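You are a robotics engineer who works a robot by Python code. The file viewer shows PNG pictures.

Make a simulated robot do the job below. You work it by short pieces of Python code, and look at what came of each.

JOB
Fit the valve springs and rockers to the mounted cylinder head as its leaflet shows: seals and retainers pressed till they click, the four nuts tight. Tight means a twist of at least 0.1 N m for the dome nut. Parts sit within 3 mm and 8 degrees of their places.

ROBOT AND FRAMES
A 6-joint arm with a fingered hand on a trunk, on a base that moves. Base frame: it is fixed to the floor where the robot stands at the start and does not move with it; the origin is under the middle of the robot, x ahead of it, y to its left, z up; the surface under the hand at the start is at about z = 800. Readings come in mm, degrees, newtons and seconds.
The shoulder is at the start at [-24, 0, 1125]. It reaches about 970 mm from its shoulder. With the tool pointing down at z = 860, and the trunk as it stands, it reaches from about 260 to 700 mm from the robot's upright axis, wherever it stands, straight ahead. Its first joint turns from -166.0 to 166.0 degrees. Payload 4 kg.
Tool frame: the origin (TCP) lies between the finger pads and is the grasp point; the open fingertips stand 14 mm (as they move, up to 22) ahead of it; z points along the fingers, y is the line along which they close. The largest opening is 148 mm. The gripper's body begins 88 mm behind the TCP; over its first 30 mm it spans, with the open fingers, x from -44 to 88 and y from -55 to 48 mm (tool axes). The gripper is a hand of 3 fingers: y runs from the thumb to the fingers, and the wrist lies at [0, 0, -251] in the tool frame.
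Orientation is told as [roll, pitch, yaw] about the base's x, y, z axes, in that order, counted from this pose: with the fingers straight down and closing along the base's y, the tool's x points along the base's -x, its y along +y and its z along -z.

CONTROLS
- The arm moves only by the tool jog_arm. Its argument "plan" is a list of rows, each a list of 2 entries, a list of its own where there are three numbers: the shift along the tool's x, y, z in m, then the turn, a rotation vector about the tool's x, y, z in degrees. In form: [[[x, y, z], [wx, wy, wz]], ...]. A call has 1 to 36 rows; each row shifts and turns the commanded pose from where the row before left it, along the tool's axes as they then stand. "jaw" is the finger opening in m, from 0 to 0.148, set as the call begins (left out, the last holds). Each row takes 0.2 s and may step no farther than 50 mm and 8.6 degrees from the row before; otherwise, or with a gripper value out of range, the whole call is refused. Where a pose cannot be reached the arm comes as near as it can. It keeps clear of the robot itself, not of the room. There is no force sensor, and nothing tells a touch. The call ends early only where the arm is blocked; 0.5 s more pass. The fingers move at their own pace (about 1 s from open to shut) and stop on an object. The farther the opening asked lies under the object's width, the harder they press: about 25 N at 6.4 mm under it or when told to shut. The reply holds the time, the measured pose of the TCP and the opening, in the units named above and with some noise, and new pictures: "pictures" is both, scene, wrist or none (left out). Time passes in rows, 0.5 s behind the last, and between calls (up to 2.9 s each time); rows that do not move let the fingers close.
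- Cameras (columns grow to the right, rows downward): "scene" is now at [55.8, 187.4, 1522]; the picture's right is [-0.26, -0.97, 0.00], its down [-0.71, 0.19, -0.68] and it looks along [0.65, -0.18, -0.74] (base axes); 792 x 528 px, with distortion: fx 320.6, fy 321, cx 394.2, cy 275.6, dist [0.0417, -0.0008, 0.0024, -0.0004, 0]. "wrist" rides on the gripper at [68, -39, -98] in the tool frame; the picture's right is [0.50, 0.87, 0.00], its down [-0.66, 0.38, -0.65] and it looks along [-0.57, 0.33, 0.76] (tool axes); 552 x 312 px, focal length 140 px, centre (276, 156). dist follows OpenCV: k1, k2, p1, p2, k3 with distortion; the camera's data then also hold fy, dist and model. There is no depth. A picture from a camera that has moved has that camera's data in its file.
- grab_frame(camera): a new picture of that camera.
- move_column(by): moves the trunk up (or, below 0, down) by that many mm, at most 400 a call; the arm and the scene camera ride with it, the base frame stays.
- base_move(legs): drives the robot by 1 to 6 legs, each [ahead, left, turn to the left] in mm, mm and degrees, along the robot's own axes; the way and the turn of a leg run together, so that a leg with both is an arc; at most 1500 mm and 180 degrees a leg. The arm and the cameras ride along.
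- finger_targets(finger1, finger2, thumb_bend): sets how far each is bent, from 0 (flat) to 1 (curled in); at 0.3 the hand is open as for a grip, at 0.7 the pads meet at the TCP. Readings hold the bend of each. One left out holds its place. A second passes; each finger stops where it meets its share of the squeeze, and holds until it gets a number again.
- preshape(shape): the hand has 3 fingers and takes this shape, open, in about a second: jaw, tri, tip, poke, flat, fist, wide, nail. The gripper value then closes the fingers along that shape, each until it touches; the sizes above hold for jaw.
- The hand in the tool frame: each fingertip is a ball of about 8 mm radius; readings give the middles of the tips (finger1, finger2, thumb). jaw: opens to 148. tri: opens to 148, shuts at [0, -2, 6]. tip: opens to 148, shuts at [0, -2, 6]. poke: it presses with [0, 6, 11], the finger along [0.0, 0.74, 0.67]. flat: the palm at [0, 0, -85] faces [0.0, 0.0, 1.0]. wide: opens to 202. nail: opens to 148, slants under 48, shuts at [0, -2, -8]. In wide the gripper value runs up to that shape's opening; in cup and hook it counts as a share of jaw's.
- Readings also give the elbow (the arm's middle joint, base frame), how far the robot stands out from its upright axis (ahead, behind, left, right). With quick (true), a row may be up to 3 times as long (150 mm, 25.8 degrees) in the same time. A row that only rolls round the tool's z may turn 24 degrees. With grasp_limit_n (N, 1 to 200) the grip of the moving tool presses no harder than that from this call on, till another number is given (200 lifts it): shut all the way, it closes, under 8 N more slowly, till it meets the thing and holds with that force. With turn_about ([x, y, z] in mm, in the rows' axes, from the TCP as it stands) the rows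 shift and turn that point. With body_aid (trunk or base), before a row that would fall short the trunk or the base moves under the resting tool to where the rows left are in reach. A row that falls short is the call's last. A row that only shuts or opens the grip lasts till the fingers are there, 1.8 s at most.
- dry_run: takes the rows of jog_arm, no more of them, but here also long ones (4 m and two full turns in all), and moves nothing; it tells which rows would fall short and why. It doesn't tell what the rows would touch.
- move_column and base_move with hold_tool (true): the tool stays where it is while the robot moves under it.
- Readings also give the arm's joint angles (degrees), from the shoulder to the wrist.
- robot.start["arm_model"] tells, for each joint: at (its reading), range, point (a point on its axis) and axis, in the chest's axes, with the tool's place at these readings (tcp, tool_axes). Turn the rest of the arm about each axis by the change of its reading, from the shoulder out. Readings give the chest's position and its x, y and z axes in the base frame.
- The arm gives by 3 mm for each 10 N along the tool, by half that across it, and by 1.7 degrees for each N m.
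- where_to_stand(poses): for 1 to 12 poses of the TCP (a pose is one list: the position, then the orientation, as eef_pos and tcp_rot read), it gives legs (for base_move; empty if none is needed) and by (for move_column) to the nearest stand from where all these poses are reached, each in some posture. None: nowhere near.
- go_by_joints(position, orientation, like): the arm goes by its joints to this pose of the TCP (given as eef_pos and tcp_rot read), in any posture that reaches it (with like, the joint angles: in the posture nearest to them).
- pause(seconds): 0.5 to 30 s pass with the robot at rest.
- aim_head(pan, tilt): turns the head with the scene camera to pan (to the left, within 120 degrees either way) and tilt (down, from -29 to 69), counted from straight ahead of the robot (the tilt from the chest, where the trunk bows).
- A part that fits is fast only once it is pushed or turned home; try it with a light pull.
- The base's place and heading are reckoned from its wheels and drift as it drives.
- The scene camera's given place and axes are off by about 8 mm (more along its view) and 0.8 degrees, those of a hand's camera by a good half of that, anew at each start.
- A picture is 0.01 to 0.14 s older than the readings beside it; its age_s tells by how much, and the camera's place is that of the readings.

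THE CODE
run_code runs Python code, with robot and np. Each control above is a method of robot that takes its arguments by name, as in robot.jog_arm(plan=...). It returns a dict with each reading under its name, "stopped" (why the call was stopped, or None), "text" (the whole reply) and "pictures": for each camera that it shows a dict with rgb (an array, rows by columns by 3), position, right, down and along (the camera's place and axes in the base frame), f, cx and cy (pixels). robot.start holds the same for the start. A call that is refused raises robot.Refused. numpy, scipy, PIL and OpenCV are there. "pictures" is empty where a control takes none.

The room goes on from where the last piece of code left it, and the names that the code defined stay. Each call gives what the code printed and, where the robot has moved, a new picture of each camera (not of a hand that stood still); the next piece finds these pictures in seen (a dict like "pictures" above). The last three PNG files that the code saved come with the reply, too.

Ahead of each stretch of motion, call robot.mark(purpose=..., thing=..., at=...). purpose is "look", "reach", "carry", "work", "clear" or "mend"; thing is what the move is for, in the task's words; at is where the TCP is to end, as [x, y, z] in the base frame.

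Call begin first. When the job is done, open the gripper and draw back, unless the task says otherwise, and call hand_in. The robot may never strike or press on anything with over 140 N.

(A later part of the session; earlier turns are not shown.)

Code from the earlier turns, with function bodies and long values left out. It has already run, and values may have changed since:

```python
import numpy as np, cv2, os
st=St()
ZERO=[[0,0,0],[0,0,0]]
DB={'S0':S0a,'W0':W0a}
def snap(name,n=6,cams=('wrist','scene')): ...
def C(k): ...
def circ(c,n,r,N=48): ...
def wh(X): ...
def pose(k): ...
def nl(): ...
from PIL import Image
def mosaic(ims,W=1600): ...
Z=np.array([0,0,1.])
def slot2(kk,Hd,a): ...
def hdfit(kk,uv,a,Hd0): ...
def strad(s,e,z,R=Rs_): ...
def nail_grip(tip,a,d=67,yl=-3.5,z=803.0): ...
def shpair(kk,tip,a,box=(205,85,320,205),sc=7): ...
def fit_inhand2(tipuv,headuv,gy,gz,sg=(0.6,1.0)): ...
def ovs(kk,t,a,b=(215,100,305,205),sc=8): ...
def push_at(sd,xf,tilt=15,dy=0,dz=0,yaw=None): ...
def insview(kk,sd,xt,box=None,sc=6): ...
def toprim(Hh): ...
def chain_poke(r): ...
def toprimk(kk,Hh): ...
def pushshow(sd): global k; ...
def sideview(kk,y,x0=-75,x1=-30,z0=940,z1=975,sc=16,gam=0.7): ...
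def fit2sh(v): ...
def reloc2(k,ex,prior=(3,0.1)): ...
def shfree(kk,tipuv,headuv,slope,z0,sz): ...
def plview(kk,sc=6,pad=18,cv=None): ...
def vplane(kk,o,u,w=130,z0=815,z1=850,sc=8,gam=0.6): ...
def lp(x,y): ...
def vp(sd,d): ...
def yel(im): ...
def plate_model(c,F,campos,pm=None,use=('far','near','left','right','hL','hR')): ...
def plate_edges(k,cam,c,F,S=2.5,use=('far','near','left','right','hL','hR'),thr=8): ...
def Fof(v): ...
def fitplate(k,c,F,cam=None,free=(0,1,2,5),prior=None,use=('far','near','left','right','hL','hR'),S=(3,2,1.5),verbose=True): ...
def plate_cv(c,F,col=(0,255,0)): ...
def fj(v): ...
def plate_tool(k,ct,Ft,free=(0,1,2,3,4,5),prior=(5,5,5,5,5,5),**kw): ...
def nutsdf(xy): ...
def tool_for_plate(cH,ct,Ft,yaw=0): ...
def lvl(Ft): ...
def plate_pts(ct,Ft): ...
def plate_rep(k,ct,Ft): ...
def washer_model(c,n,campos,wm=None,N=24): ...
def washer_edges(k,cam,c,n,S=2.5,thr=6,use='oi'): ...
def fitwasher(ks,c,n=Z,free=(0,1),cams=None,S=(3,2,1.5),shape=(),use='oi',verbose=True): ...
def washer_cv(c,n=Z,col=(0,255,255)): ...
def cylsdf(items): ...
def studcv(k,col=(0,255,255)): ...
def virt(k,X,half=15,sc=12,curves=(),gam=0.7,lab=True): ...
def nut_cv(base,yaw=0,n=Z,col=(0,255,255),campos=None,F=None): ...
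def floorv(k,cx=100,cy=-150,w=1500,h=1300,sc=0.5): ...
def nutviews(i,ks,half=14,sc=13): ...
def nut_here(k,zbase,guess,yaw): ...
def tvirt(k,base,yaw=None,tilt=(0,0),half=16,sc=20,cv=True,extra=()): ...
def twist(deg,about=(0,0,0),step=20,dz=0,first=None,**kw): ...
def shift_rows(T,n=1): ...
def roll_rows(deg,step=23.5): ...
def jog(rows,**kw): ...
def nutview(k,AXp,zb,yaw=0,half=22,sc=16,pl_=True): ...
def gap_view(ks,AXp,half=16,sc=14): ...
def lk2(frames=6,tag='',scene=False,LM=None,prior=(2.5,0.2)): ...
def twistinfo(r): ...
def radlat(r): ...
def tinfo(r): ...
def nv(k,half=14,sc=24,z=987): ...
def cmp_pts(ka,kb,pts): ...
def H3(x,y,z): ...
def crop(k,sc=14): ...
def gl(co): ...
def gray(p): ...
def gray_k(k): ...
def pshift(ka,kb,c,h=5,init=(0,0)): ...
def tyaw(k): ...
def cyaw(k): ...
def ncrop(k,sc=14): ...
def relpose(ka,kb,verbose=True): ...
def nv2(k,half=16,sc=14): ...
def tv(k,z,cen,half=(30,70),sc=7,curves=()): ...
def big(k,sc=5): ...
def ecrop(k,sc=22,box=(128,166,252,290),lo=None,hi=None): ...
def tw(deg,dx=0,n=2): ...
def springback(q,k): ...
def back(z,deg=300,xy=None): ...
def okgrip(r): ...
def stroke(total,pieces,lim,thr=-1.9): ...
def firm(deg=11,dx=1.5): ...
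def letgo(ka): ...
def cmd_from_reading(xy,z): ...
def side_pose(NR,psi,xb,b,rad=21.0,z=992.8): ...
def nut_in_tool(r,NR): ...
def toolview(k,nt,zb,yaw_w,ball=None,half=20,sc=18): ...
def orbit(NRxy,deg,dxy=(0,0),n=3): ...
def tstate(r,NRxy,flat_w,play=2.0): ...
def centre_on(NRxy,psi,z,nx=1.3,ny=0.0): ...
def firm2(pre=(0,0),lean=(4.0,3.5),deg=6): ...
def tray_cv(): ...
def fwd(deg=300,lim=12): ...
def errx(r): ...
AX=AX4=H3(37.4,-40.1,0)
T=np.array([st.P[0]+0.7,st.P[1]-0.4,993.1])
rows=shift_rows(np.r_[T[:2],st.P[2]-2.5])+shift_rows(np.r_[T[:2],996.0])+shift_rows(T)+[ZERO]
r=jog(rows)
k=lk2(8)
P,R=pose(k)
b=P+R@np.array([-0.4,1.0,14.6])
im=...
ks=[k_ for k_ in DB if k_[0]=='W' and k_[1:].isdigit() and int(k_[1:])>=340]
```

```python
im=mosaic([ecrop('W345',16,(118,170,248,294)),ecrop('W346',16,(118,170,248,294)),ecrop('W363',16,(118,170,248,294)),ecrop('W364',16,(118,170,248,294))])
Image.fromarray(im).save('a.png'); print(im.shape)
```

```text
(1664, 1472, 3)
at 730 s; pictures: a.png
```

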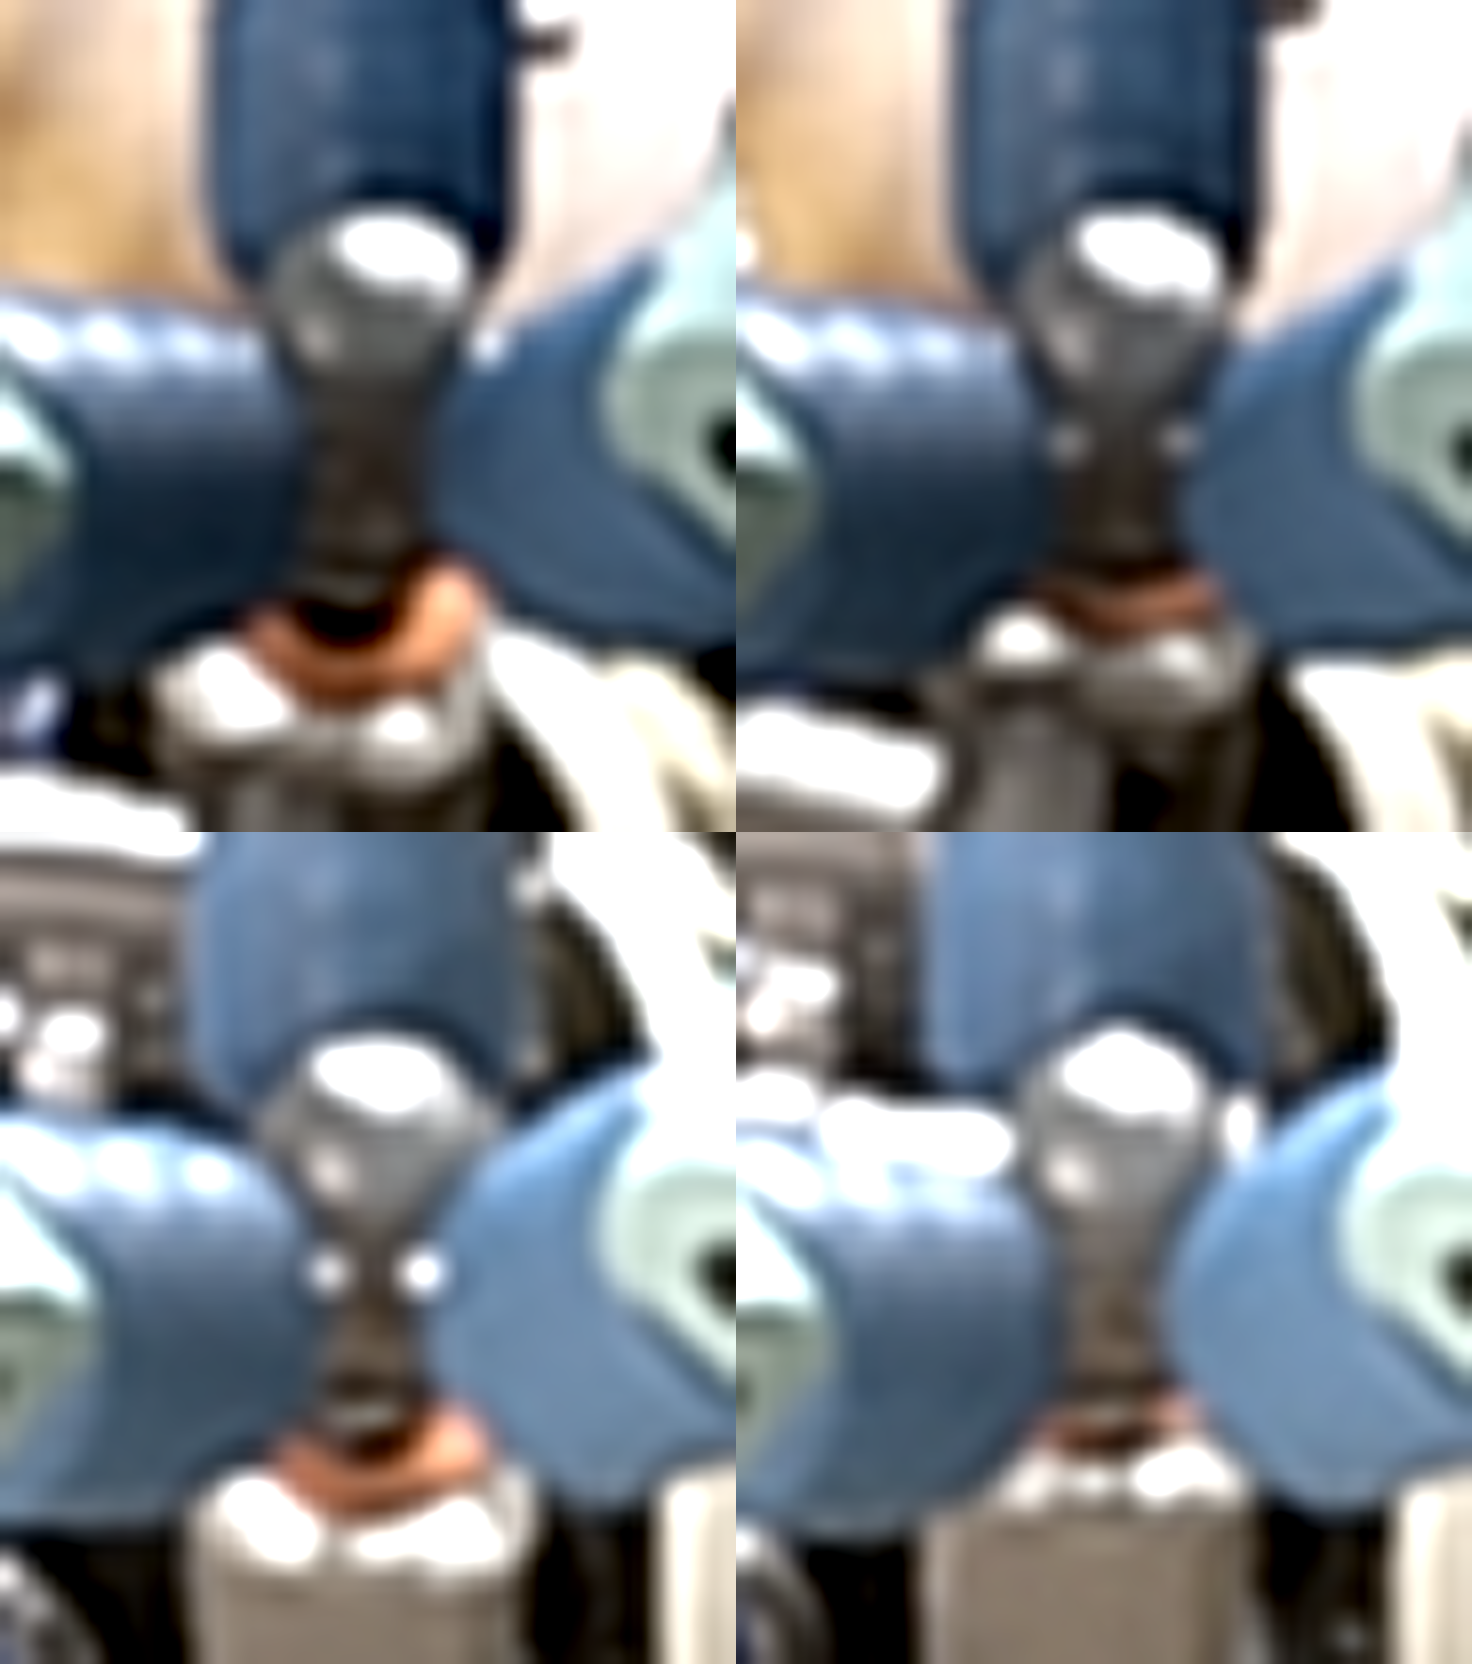

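```python
robot.mark(purpose='work',thing='dome nut 4',at=[float(x) for x in st.P])
r=jog(roll_rows(160,18)); tinfo(r)
n=nl(); snap(n,8,cams=('wrist',)); k='W%d'%n
Image.fromarray(mosaic([ecrop('W347',16,(118,170,248,294)),ecrop(k,16,(118,170,248,294))])).save('a.png'); print(k)
```

```text
t 731.8 pos [532.1, -105.1, 995.8] rot [0.1, 0.2, -87.5] w 12.5 stop None | err [-1.84  1.48  2.7 ] aerr [ 0.2  -0.09  0.5 ] | q [0.0, 21.5, 0.0, 99.9, 0.2, 50.9, -2.6]
  tips [[10.6, 4.8, 4.9], [-10.2, 5.0, 5.6], [-0.4, -13.0, 4.9]] [0.68, 0.68, 0.67]
  rad [11.6 11.3 13. ] lat(+lead) [-1.1  0.8 -0.4] z [4.9 5.6 4.9] | nut in tool [ 0.1 -1. ] rho 12.0 | arm err tool [ 1.5 -1.8 -2.7]
W365
at 732 s; pictures: scene, wrist, a.png
```

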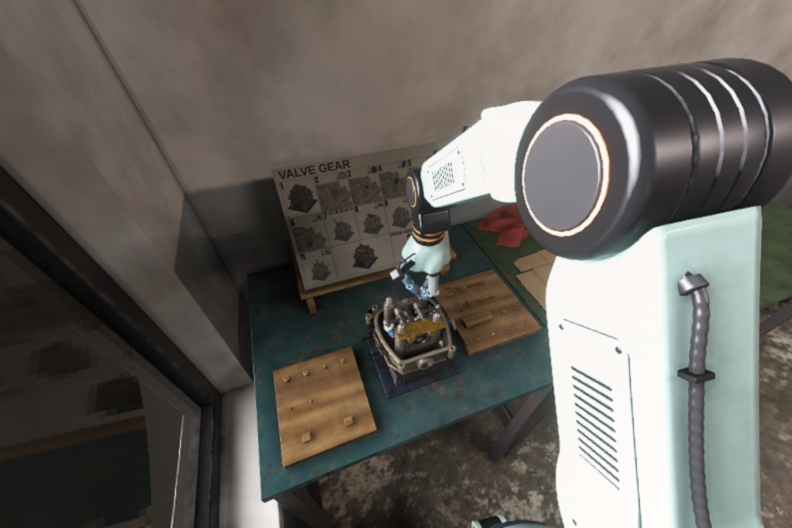

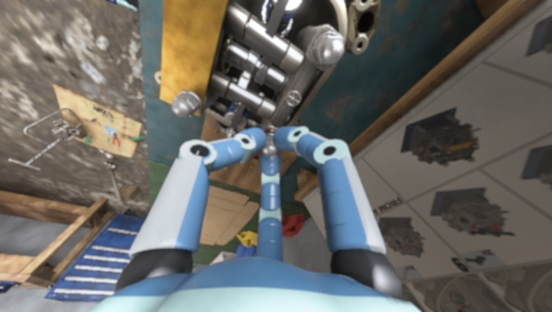

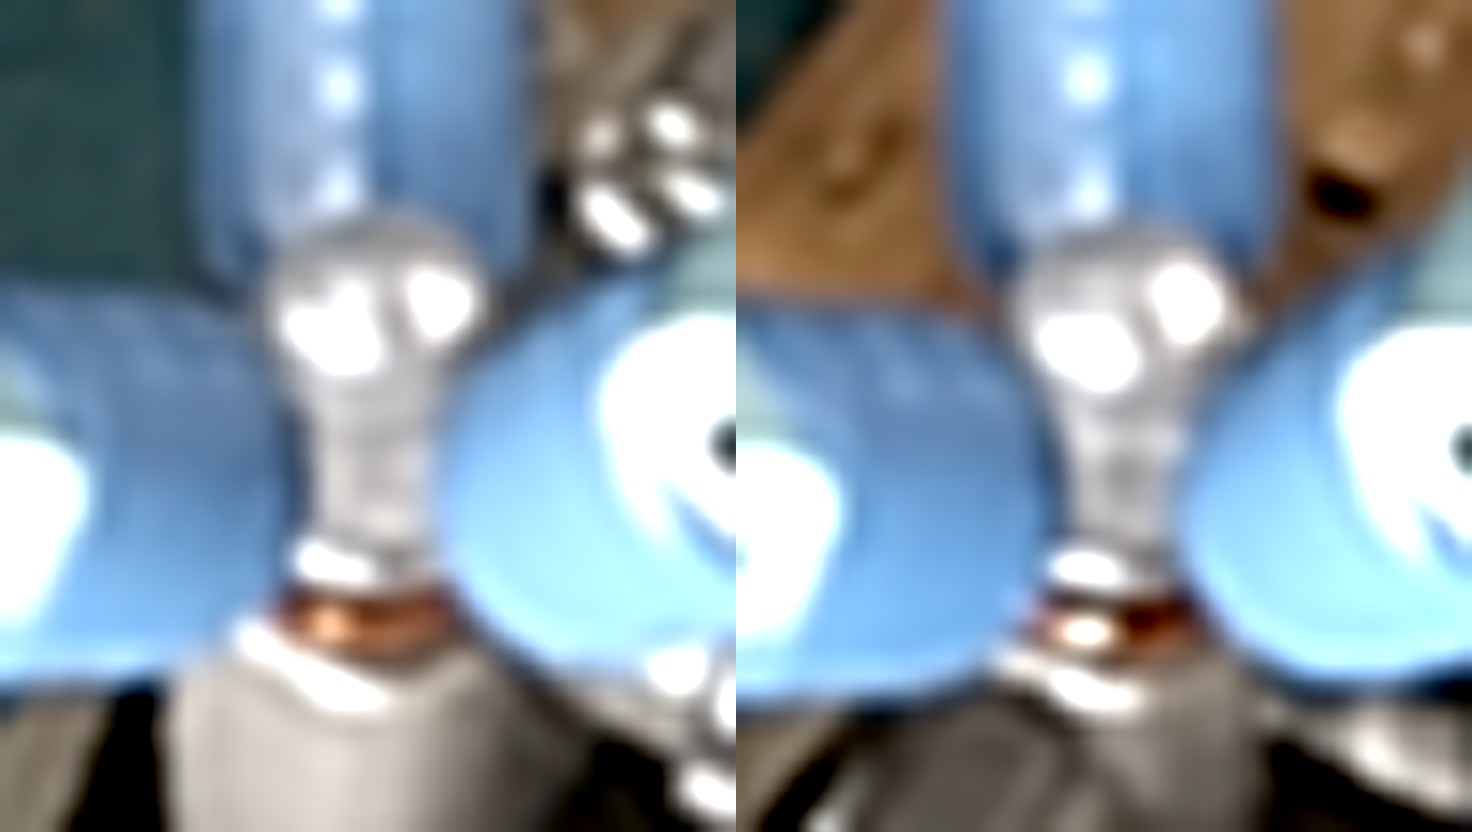

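```python
r=jog(shift_rows(st.P+[0,0,-0.7])+roll_rows(162,21)+[ZERO]); tinfo(r)
z0=r['eef_pos'][2]; e0=np.array(r['eef_pos'])
n=nl(); snap(n,8,cams=('wrist',)); ka='W%d'%n
r=jog(shift_rows(st.P+[0,0,7],2)+[ZERO]); tinfo(r); print('rise',r['eef_pos'][2]-z0)
n=nl(); snap(n,8,cams=('wrist',)); kb='W%d'%n
Image.fromarray(mosaic([ecrop('W348',16,(118,170,248,294)),ecrop('W349',16,(118,170,248,294)),ecrop(ka,16,(118,170,248,294)),ecrop(kb,16,(118,170,248,294))])).save('a.png'); print(ka,kb)
```

```text
t 734.0 pos [533.1, -106.6, 993.6] rot [-0.2, 0.1, 110.4] w 11.9 stop None | err [-0.84 -0.02  1.2 ] aerr [-0.02 -0.22  0.4 ] | q [0.0, 21.5, 0.0, 100.1, -0.1, 50.5, 159.8]
  tips [[11.3, 6.2, 4.5], [-11.2, 6.4, 4.4], [0.8, -11.3, 4.9]] [0.68, 0.68, 0.67]
  rad [12.9 12.9 11.3] lat(+lead) [-0.3  0.1  0.8] z [4.5 4.4 4.9] | nut in tool [0.  1.1] rho 12.4 | arm err tool [-0.3  0.8 -1.2]
t 734.9 pos [531.2, -106.8, 996.7] rot [-0.1, 0.0, 110.2] w 11.5 stop None | err [-2.74 -0.22 -2.7 ] aerr [ 0.03 -0.09  0.2 ] | q [-0.1, 21.3, 0.0, 100.0, -0.1, 51.0, 159.9]
  tips [[10.7, 6.4, 6.3], [-10.8, 6.8, 5.5], [0.8, -11.3, 4.9]] [0.68, 0.68, 0.67]
  rad [12.5 12.8 11.3] lat(+lead) [ 0.2 -0.5  0.8] z [6.3 5.5 4.9] | nut in tool [-0.2  0.9] rho 12.2 | arm err tool [-0.7  2.7  2.7]
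rise 3.1000000000000227
W366 W367
at 735 s; pictures: scene, wrist, a.png
```

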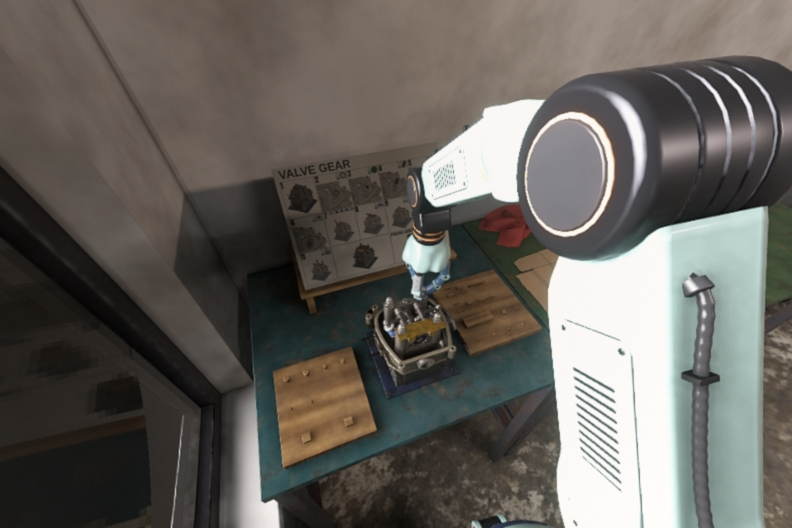

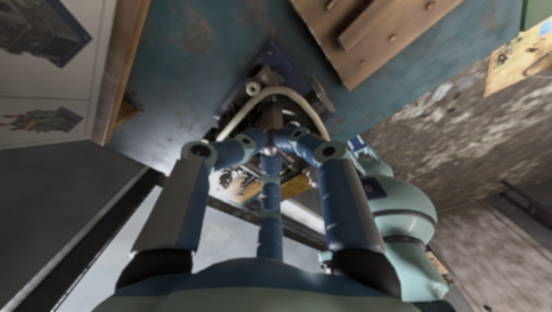

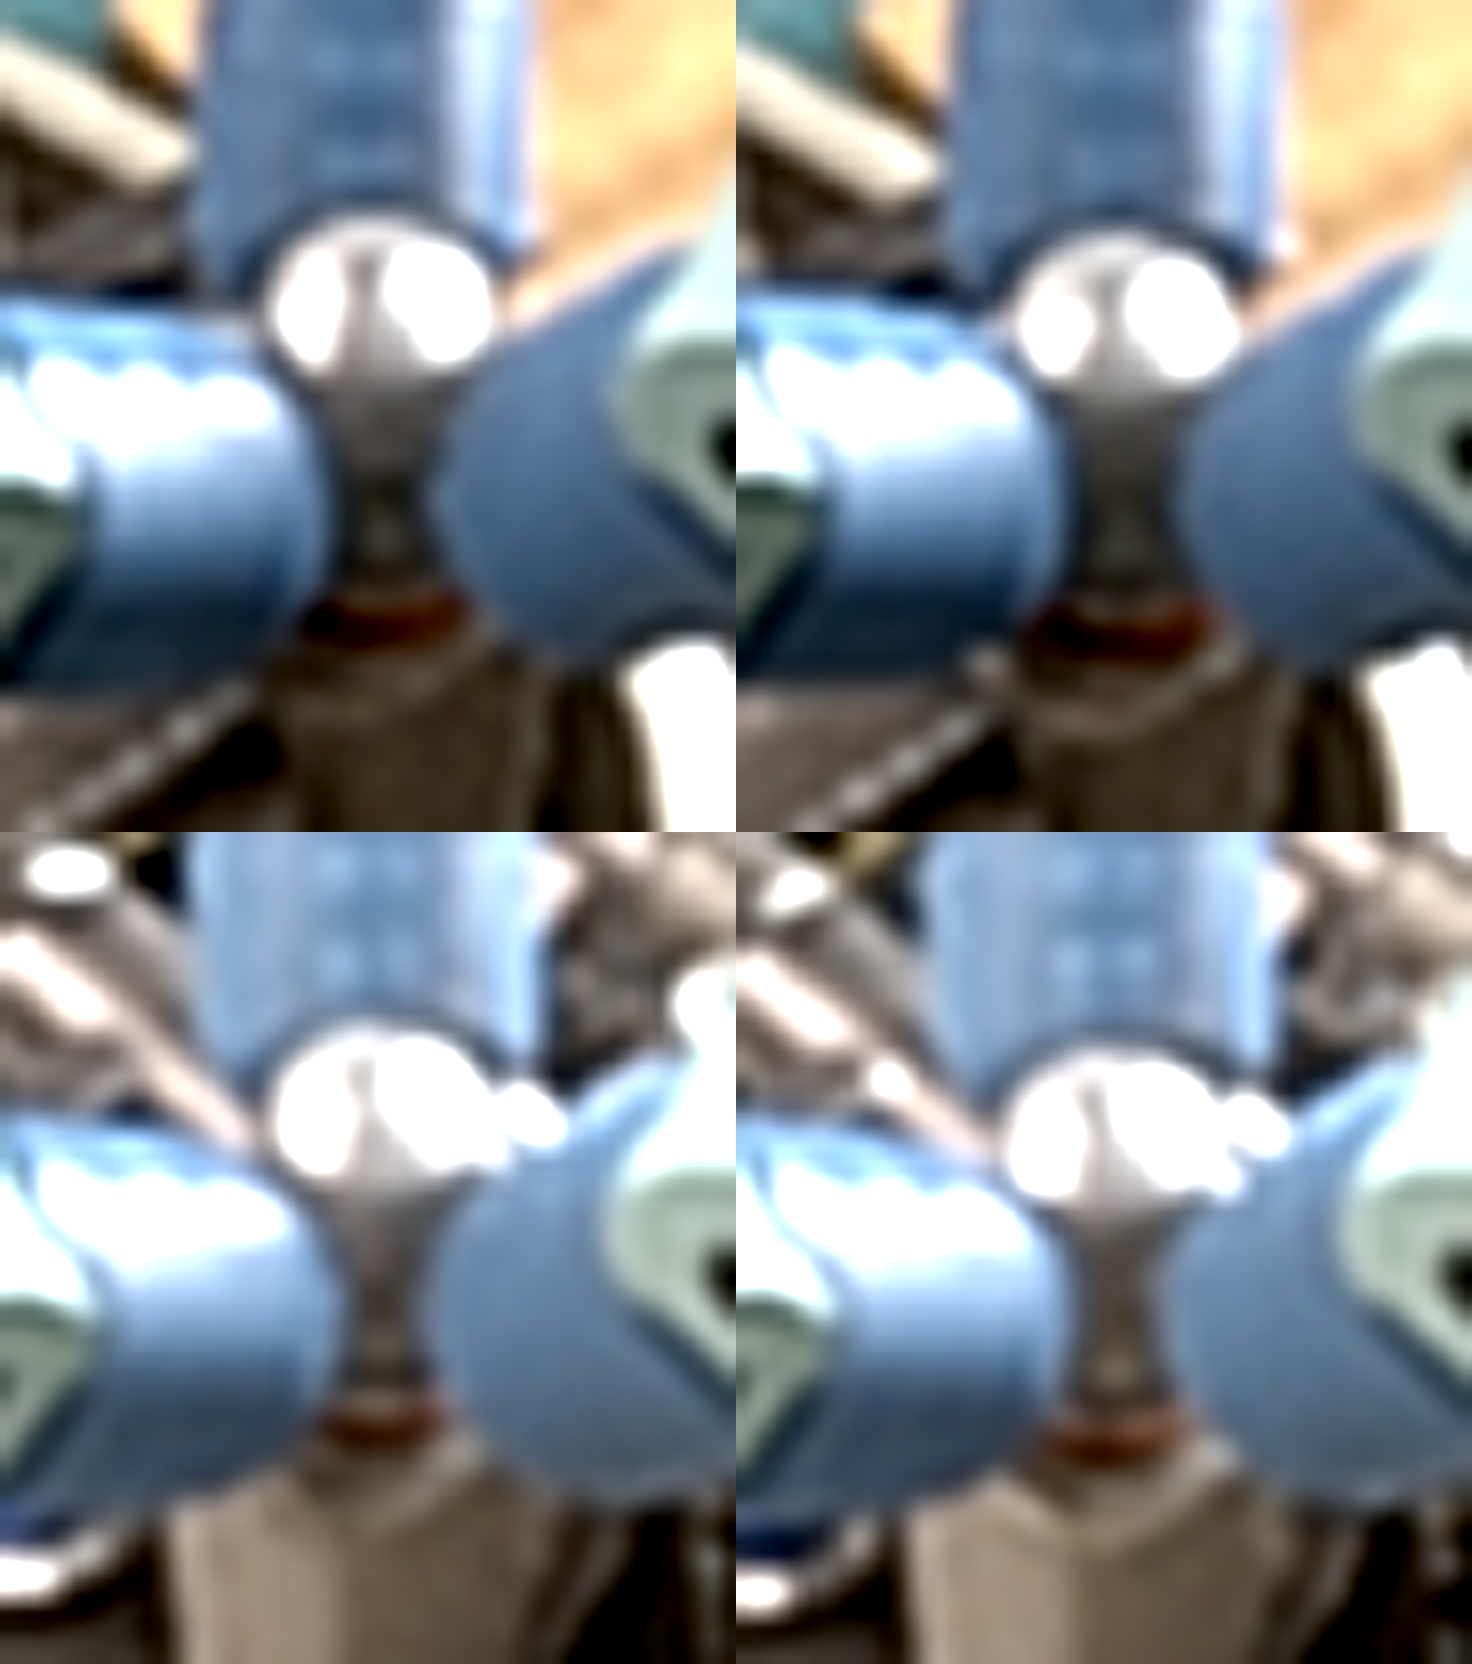

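```python
AX=np.array([532.8,-106.0,0.0])
r=back(995.3); tinfo(r)
n=nl(); snap(n,8,cams=('wrist',)); ka='W%d'%n
r=fwd()
print(okgrip(r))
n=nl(); snap(n,8,cams=('wrist',)); kb='W%d'%n
Image.fromarray(mosaic([ecrop(ka,16,(118,170,248,294)),ecrop(kb,16,(118,170,248,294))])).save('a.png'); print(ka,kb)
```

```text
t 739.0 pos [531.6, -105.2, 993.7] rot [-0.1, -0.1, 50.6] w 26.4 stop None | err [-1.2  0.8 -1.6] aerr [ 0.01 -0.14  0.6 ] | q [-0.1, 21.5, 0.0, 100.3, 0.0, 50.6, -140.4]
  tips [[18.6, 10.4, 6.1], [-17.8, 10.2, 6.0], [-0.5, -21.0, 6.8]] [0.63, 0.63, 0.63]
  rad [21.3 20.5 21. ] lat(+lead) [-0.3  0.1 -0.5] z [6.1 6.  6.8] | nut in tool [ 0.5 -0.1] rho 20.9 | arm err tool [0.2 1.4 1.6]
t 743.5 pos [531.4, -106.2, 992.4] rot [0.0, 0.2, 110.0] w 11.5 stop None | err [-1.4 -0.2 -2.9] aerr [-0.19 -0.07 -0.  ] | q [-0.2, 21.5, 0.0, 100.4, -0.3, 50.5, 160.4]
  tips [[10.3, 6.2, 5.7], [-10.6, 5.5, 4.5], [0.3, -13.3, 5.5]] [0.68, 0.68, 0.67]
  rad [12.  11.9 13.3] lat(+lead) [0.2 0.5 0.3] z [5.7 4.5 5.5] | nut in tool [ 0.1 -0.9] rho 12.4 | arm err tool [-0.3  1.4  2.9]
True
W368 W369
at 743 s; pictures: scene, wrist, a.png
```

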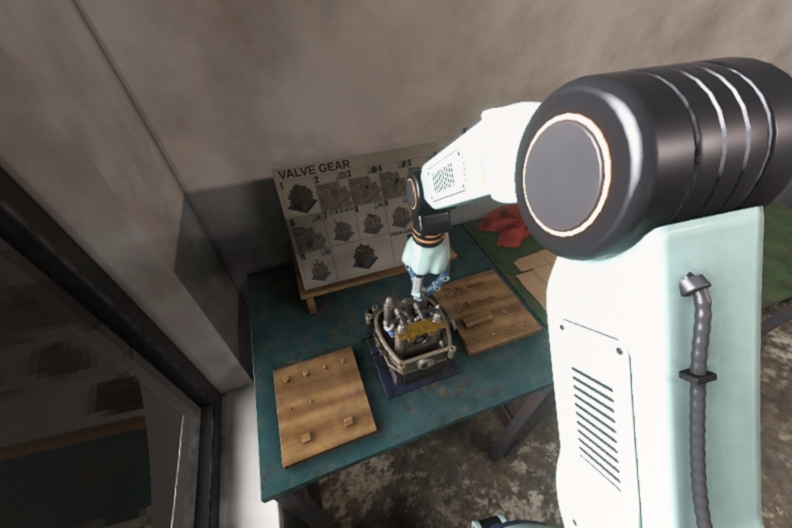

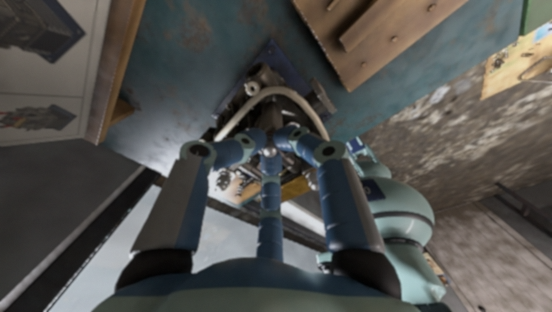

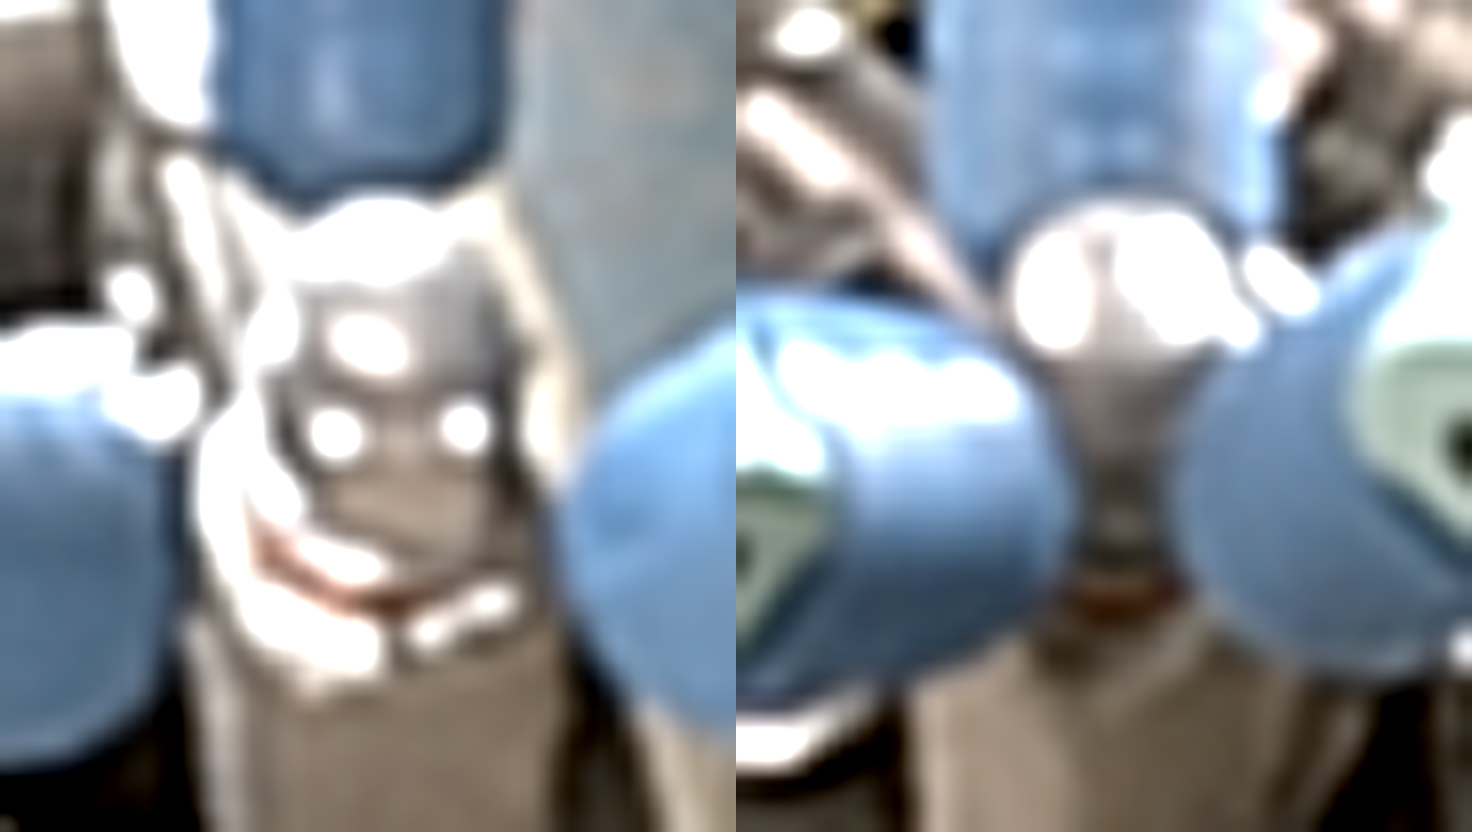

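```python
AX=np.array([533.3,-106.1,0.0])
r=back(995.5); tinfo(r)
r=fwd()
print(okgrip(r))
n=nl(); snap(n,8,cams=('wrist',)); kb='W%d'%n
Image.fromarray(mosaic([ecrop('W352',16,(118,170,248,294)),ecrop(kb,16,(118,170,248,294))])).save('a.png'); print(kb)
```

```text
t 747.5 pos [532.3, -105.0, 993.9] rot [0.1, 0.0, 50.3] w 26.2 stop None | err [-1.   1.1 -1.6] aerr [0.06 0.08 0.3 ] | q [-0.2, 21.5, 0.0, 100.0, -0.1, 50.8, -139.9]
  tips [[18.5, 9.5, 6.5], [-18.3, 10.0, 5.2], [0.3, -20.7, 5.6]] [0.63, 0.63, 0.62]
  rad [20.8 20.8 20.7] lat(+lead) [-1.   0.5  0.3] z [6.5 5.2 5.6] | nut in tool [-0.   0.1] rho 20.8 | arm err tool [-0.2  1.5  1.6]
t 752.0 pos [532.6, -105.5, 994.1] rot [0.2, 0.2, 110.1] w 7.1 stop None | err [-0.7  0.6 -1.4] aerr [-0.26  0.12  0.1 ] | q [-0.3, 21.6, 0.0, 100.1, -0.4, 50.8, 160.5]
  tips [[11.4, 6.3, 6.9], [-10.0, 6.8, 5.4], [-0.3, -12.1, 6.5]] [0.67, 0.68, 0.68]
  rad [13.  12.1 12.1] lat(+lead) [-0.2 -0.9 -0.3] z [6.9 5.4 6.5] | nut in tool [0.6 0.3] rho 12.4 | arm err tool [-0.8  0.5  1.4]
True
W370
at 752 s; pictures: scene, wrist, a.png
```

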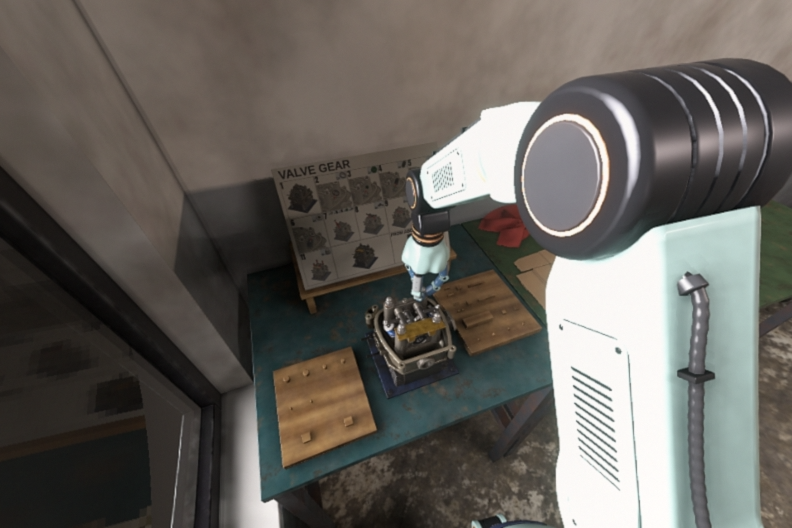

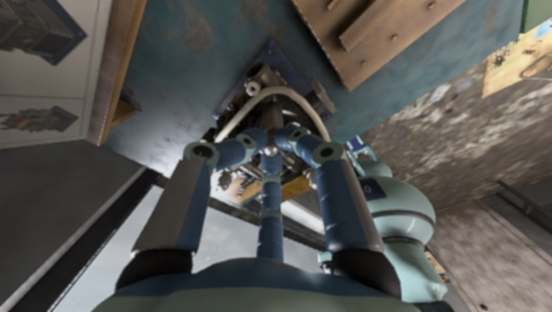

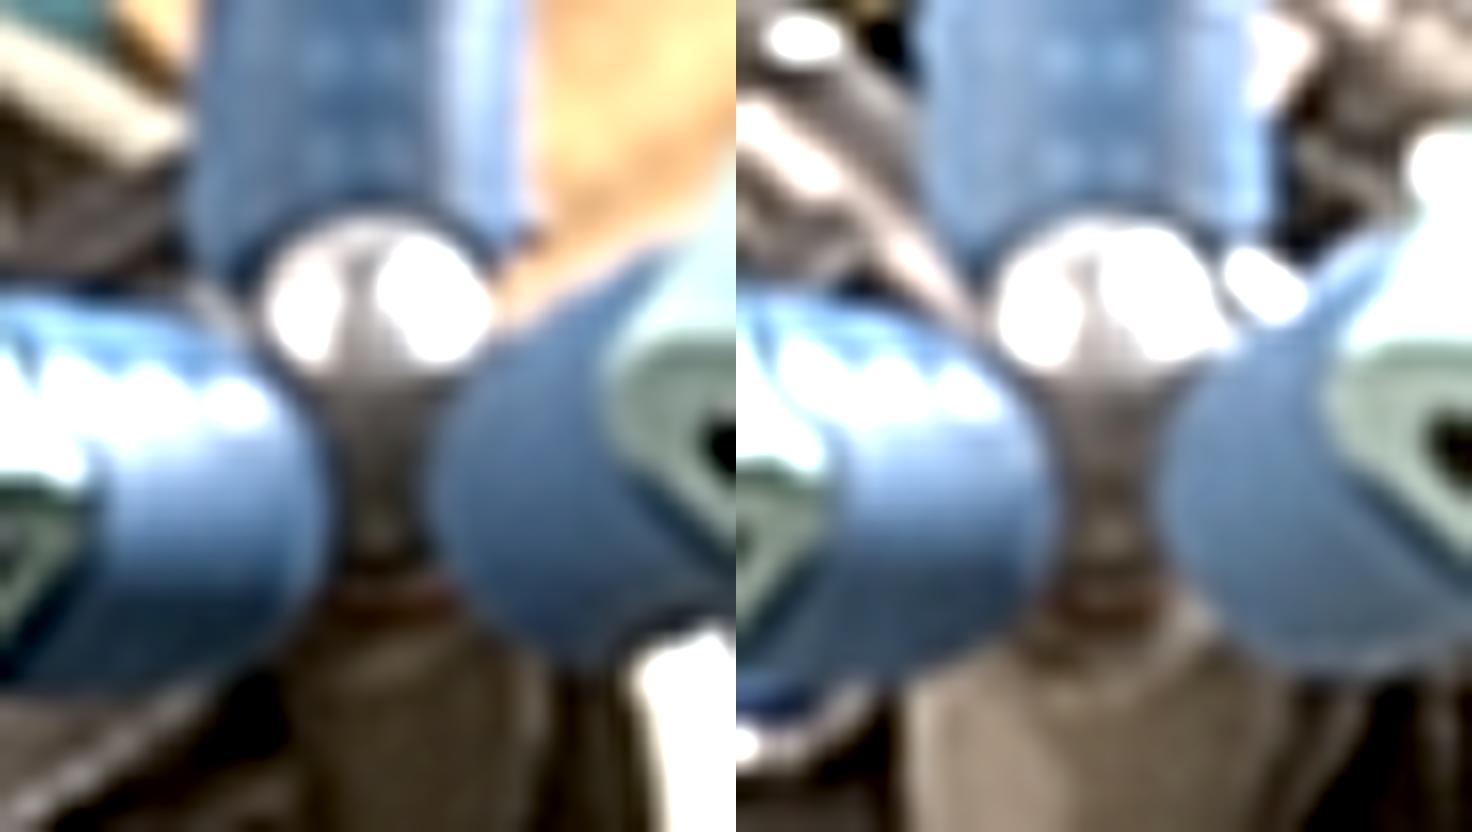

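```python
r=back(994.4); tinfo(r)
d=stroke(300,[185,115],12); r=st.last
print(d,okgrip(r))
n=nl(); snap(n,8,cams=('wrist',)); kb='W%d'%n
Image.fromarray(mosaic([ecrop('W352',16,(118,170,248,294)),ecrop(kb,16,(118,170,248,294))])).save('a.png'); print(kb)
```

```text
t 756.1 pos [532.1, -105.5, 993.5] rot [-0.1, -0.3, 50.4] w 28.4 stop None | err [-1.2  0.6 -0.9] aerr [ 0.17 -0.27  0.4 ] | q [-0.2, 21.5, 0.0, 100.4, 0.1, 50.4, -140.2]
  tips [[18.8, 10.3, 5.7], [-18.4, 11.4, 4.3], [-0.2, -21.4, 5.7]] [0.63, 0.63, 0.62]
  rad [21.4 21.6 21.4] lat(+lead) [-0.5 -0.7 -0.2] z [5.7 4.3 5.7] | nut in tool [-0.1  0.1] rho 21.5 | arm err tool [0.3 1.3 0.9]
t 759.2 pos [533.9, -105.2, 992.5] rot [0.0, -0.1, -134.9] w 10.2 stop None | err [ 0.6  0.9 -1.9] aerr [-0.07  0.07  0.1 ] | q [-0.2, 21.8, 0.0, 99.9, -0.2, 50.8, 45.3]
  tips [[9.0, 6.8, 6.0], [-10.7, 5.5, 6.3], [0.1, -13.3, 4.7]] [0.68, 0.67, 0.67]
  rad [11.2 12.  13.3] lat(+lead) [1.4 0.6 0.1] z [6.  6.3 4.7] | nut in tool [-0.4 -1.1] rho 12.2 | arm err tool [ 1.1 -0.2  1.9]
t 760.6 pos [532.0, -105.5, 991.8] rot [0.1, 0.1, 110.0] w 10.6 stop None | err [-1.3  0.6 -2.6] aerr [-0.13  0.06 -0.  ] | q [-0.3, 21.7, 0.0, 100.2, -0.4, 50.5, 160.6]
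  tips [[10.5, 6.2, 5.9], [-9.8, 7.3, 5.6], [-0.2, -12.2, 5.7]] [0.68, 0.68, 0.67]
  rad [12.2 12.1 12.2] lat(+lead) [ 0.1 -1.4 -0.2] z [5.9 5.6 5.7] | nut in tool [-0.  0.] rho 12.2 | arm err tool [-1.   1.   2.6]
300 True
W371
at 761 s; pictures: scene, wrist, a.png
```

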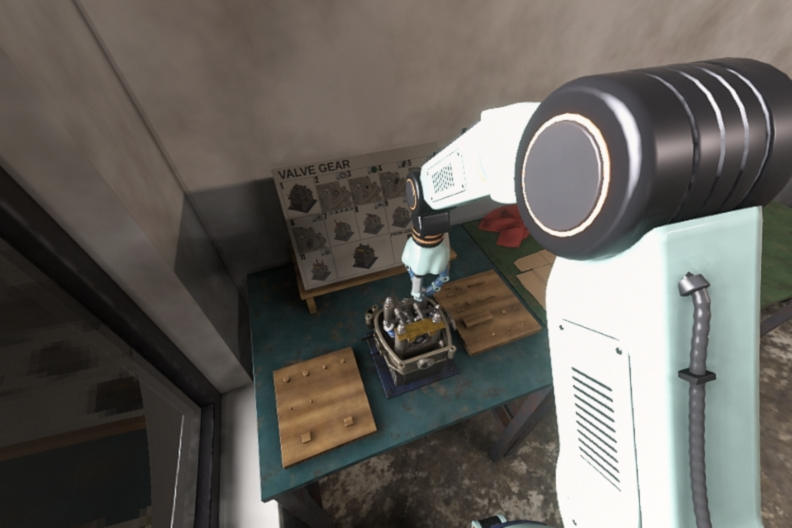

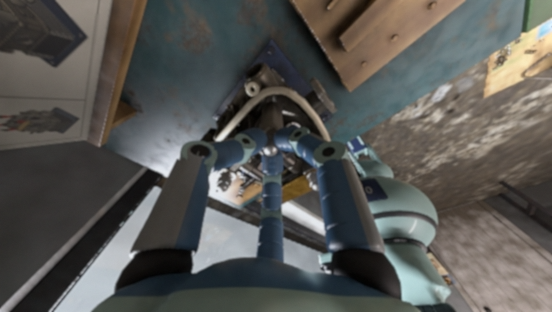

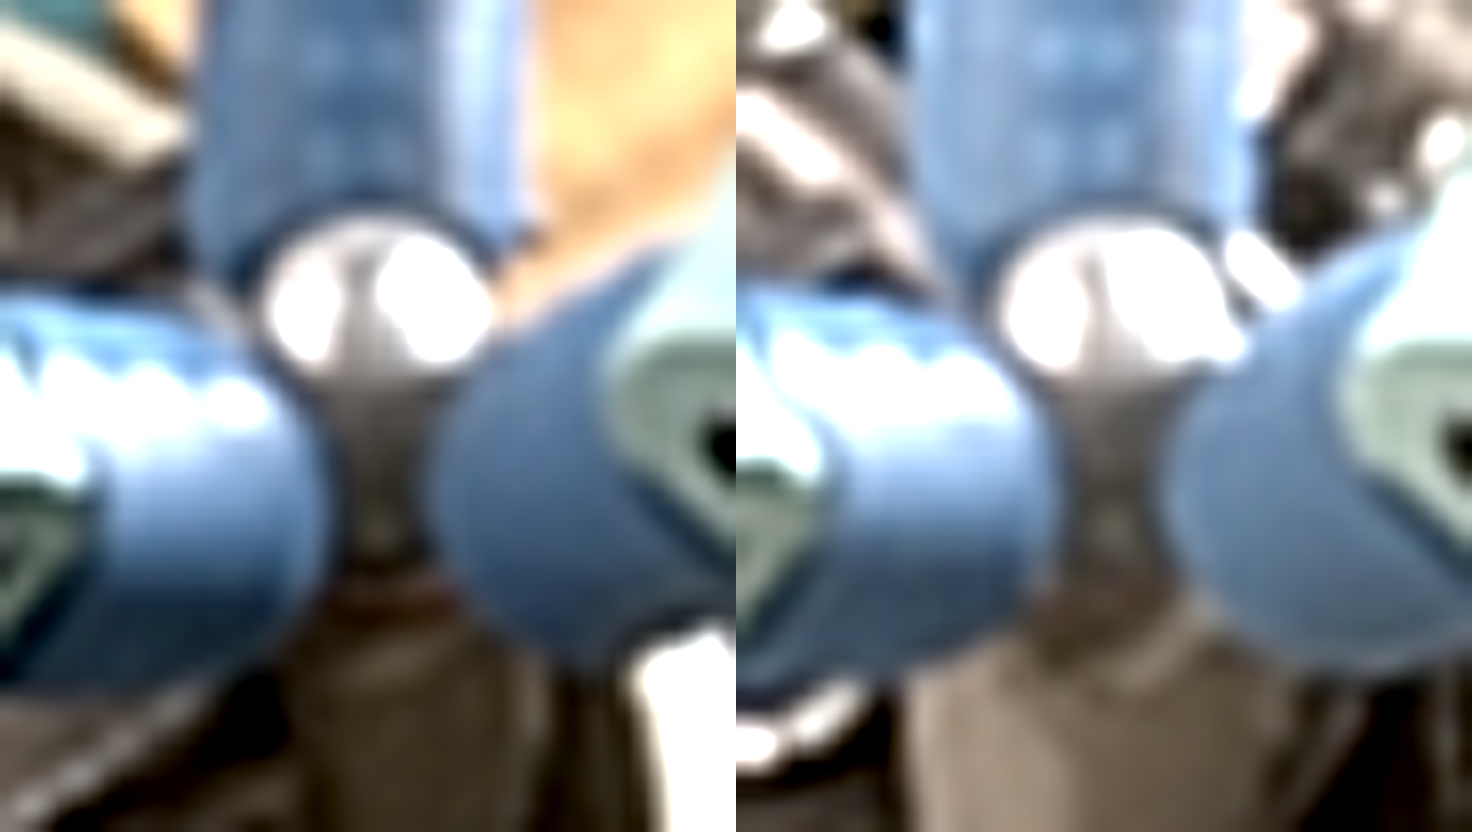

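```python
for i in range(379,391):
    P_,R_,r_=st.log[i]; a,b_,c=radlat(r_); print(i,P_.round(1),np.array(r_['eef_pos']).round(1),np.round(r_['tcp_rot'],1),a.round(1),b_.round(1),c)
r=back(993.4); tinfo(r)
d=stroke(265,[150,70,45],14); r=st.last
print(d,okgrip(r))
n=nl(); snap(n,8,cams=('wrist',)); kb='W%d'%n
Image.fromarray(mosaic([ecrop('W353',16,(118,170,248,294)),ecrop(kb,16,(118,170,248,294))])).save('a.png'); print(kb)
```

```text
379 [525.7 -25.7 992.2] [525.4 -25.1 990.7] [  0.1  -0.1 -92. ] [12.2 11.9 12.9] [ 0.2  0.2 -0.3] [5.5 6.2 4.8]
380 [525.7 -25.7 992.2] [525.6 -26.5 991. ] [   0.1    0.  -162. ] [12.2 11.7 12.5] [ 0.2 -0.4  0.4] [5.5 5.  5.6]
381 [525.7 -25.7 992.2] [524.  -25.4 989.6] [  0.2   0.3 153.4] [13.9 10.5 12.5] [-2.4 -2.8  0.4] [6.6 5.2 5.6]
382 [529.7 -27.7 992.2] [526.1 -26.8 990.2] [  0.2   0.2 153.6] [10.8 12.7 12.5] [ 0.3 -0.2  0.4] [5.1 5.  5.6]
383 [529.2 -28.4 992.2] [525.9 -27.2 990.3] [ -0.1  -0.1 142.6] [11.1 11.6 12.5] [-0.6 -0.1  0.4] [5.4 4.8 5.6]
384 [528.6 -29.1 992.2] [525.9 -26.8 990.1] [ -0.3  -0.1 131.6] [11.5 12.  12.5] [-1.2 -2.3  0.4] [5.  4.7 5.6]
385 [527.9 -29.6 992.2] [527.4 -32.2 991.7] [ -0.2  -0.3 120.5] [ 6.3 15.4 11.1] [-1.3 -0.7 -0.6] [3.6 6.5 4.6]
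386 [524.7 -26.5 992. ] [524.8 -25.7 992.7] [   0.1    0.3 -151.7] [21.  21.  21.3] [-0.1 -0.2  0.2] [6.1 6.1 6.1]
387 [524.2 -26.6 992. ] [524.8 -25.6 992.6] [   0.     0.4 -164. ] [21.  21.  21.3] [-0.1 -0.2  0.2] [6.1 6.1 6.1]
388 [530.4 -25.6 992. ] [525.4 -25.7 991.6] [   0.1   -0.5 -169.5] [12.8 11.9 11.3] [-1.8 -1.9  0.1] [4.4 5.2 5.2]
389 [532.  -25.3 992. ] [525.7 -25.6 991.5] [   0.1   -0.5 -169.4] [13.8 12.3 11.3] [-0.7 -2.3  0.1] [4.8 4.9 5.2]
390 [525.6 -26.4 992. ] [530.3 -20.9 991.8] [   0.     0.5 -169.6] [9.3 2.3 7.5] [ 3.4 10.4 -0.2] [ 3.6 -0.2  2.5]
t 764.7 pos [530.9, -106.2, 991.8] rot [-0.1, -0.3, 50.5] w 26.4 stop None | err [-2.4 -0.1 -1.6] aerr [ 0.17 -0.27  0.5 ] | q [-0.1, 21.7, 0.0, 100.4, 0.3, 50.2, -140.5]
  tips [[18.1, 10.6, 6.2], [-17.7, 10.2, 6.2], [-0.5, -21.3, 5.7]] [0.63, 0.63, 0.63]
  rad [21.  20.4 21.3] lat(+lead) [ 0.1  0.  -0.5] z [6.2 6.2 5.7] | nut in tool [ 0.3 -0.4] rho 20.9 | arm err tool [1.6 1.8 1.6]
t 767.7 pos [532.8, -106.8, 991.6] rot [0.2, 0.0, -99.8] w 11.2 stop None | err [-0.5 -0.7 -1.8] aerr [-0.03 -0.2   0.2 ] | q [-0.1, 21.6, 0.0, 100.6, -0.1, 49.9, 10.0]
  tips [[9.6, 7.3, 5.1], [-10.0, 5.8, 5.0], [0.7, -12.5, 5.2]] [0.68, 0.68, 0.67]
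  rad [12.  11.6 12.5] lat(+lead) [ 1.5 -0.   0.7] z [5.1 5.  5.2] | nut in tool [ 0.3 -0.4] rho 12.1 | arm err tool [-0.8 -0.4  1.8]
t 768.8 pos [530.6, -106.9, 991.4] rot [0.1, 0.1, -169.7] w 10.8 stop None | err [-2.7 -0.8 -2. ] aerr [-0.08 -0.12  0.3 ] | q [0.0, 21.7, 0.0, 100.5, 0.0, 50.2, 79.9]
  tips [[10.5, 5.8, 6.2], [-9.7, 7.5, 5.2], [0.7, -12.5, 5.2]] [0.68, 0.68, 0.67]
  rad [12.  12.2 12.5] lat(+lead) [-0.2 -1.6  0.7] z [6.2 5.2 5.2] | nut in tool [-0.2 -0.3] rho 12.3 | arm err tool [-2.8  0.3  2. ]
t 769.7 pos [530.8, -104.9, 991.2] rot [0.2, -0.1, 145.4] w 10.9 stop None | err [-2.5  1.2 -2.2] aerr [-0.11  0.2   0.4 ] | q [-0.1, 21.8, 0.0, 100.3, -0.1, 50.5, 124.8]
  tips [[12.4, 4.1, 6.1], [-8.2, 7.9, 4.4], [0.7, -12.5, 5.2]] [0.67, 0.69, 0.67]
  rad [12.8 11.1 12.5] lat(+lead) [-2.6 -2.7  0.7] z [6.1 4.4 5.2] | nut in tool [ 0.9 -0.3] rho 12.3 | arm err tool [-2.7  0.5  2.2]
  -> stop after 265
265 False
W372
at 770 s; pictures: scene, wrist, a.png
```

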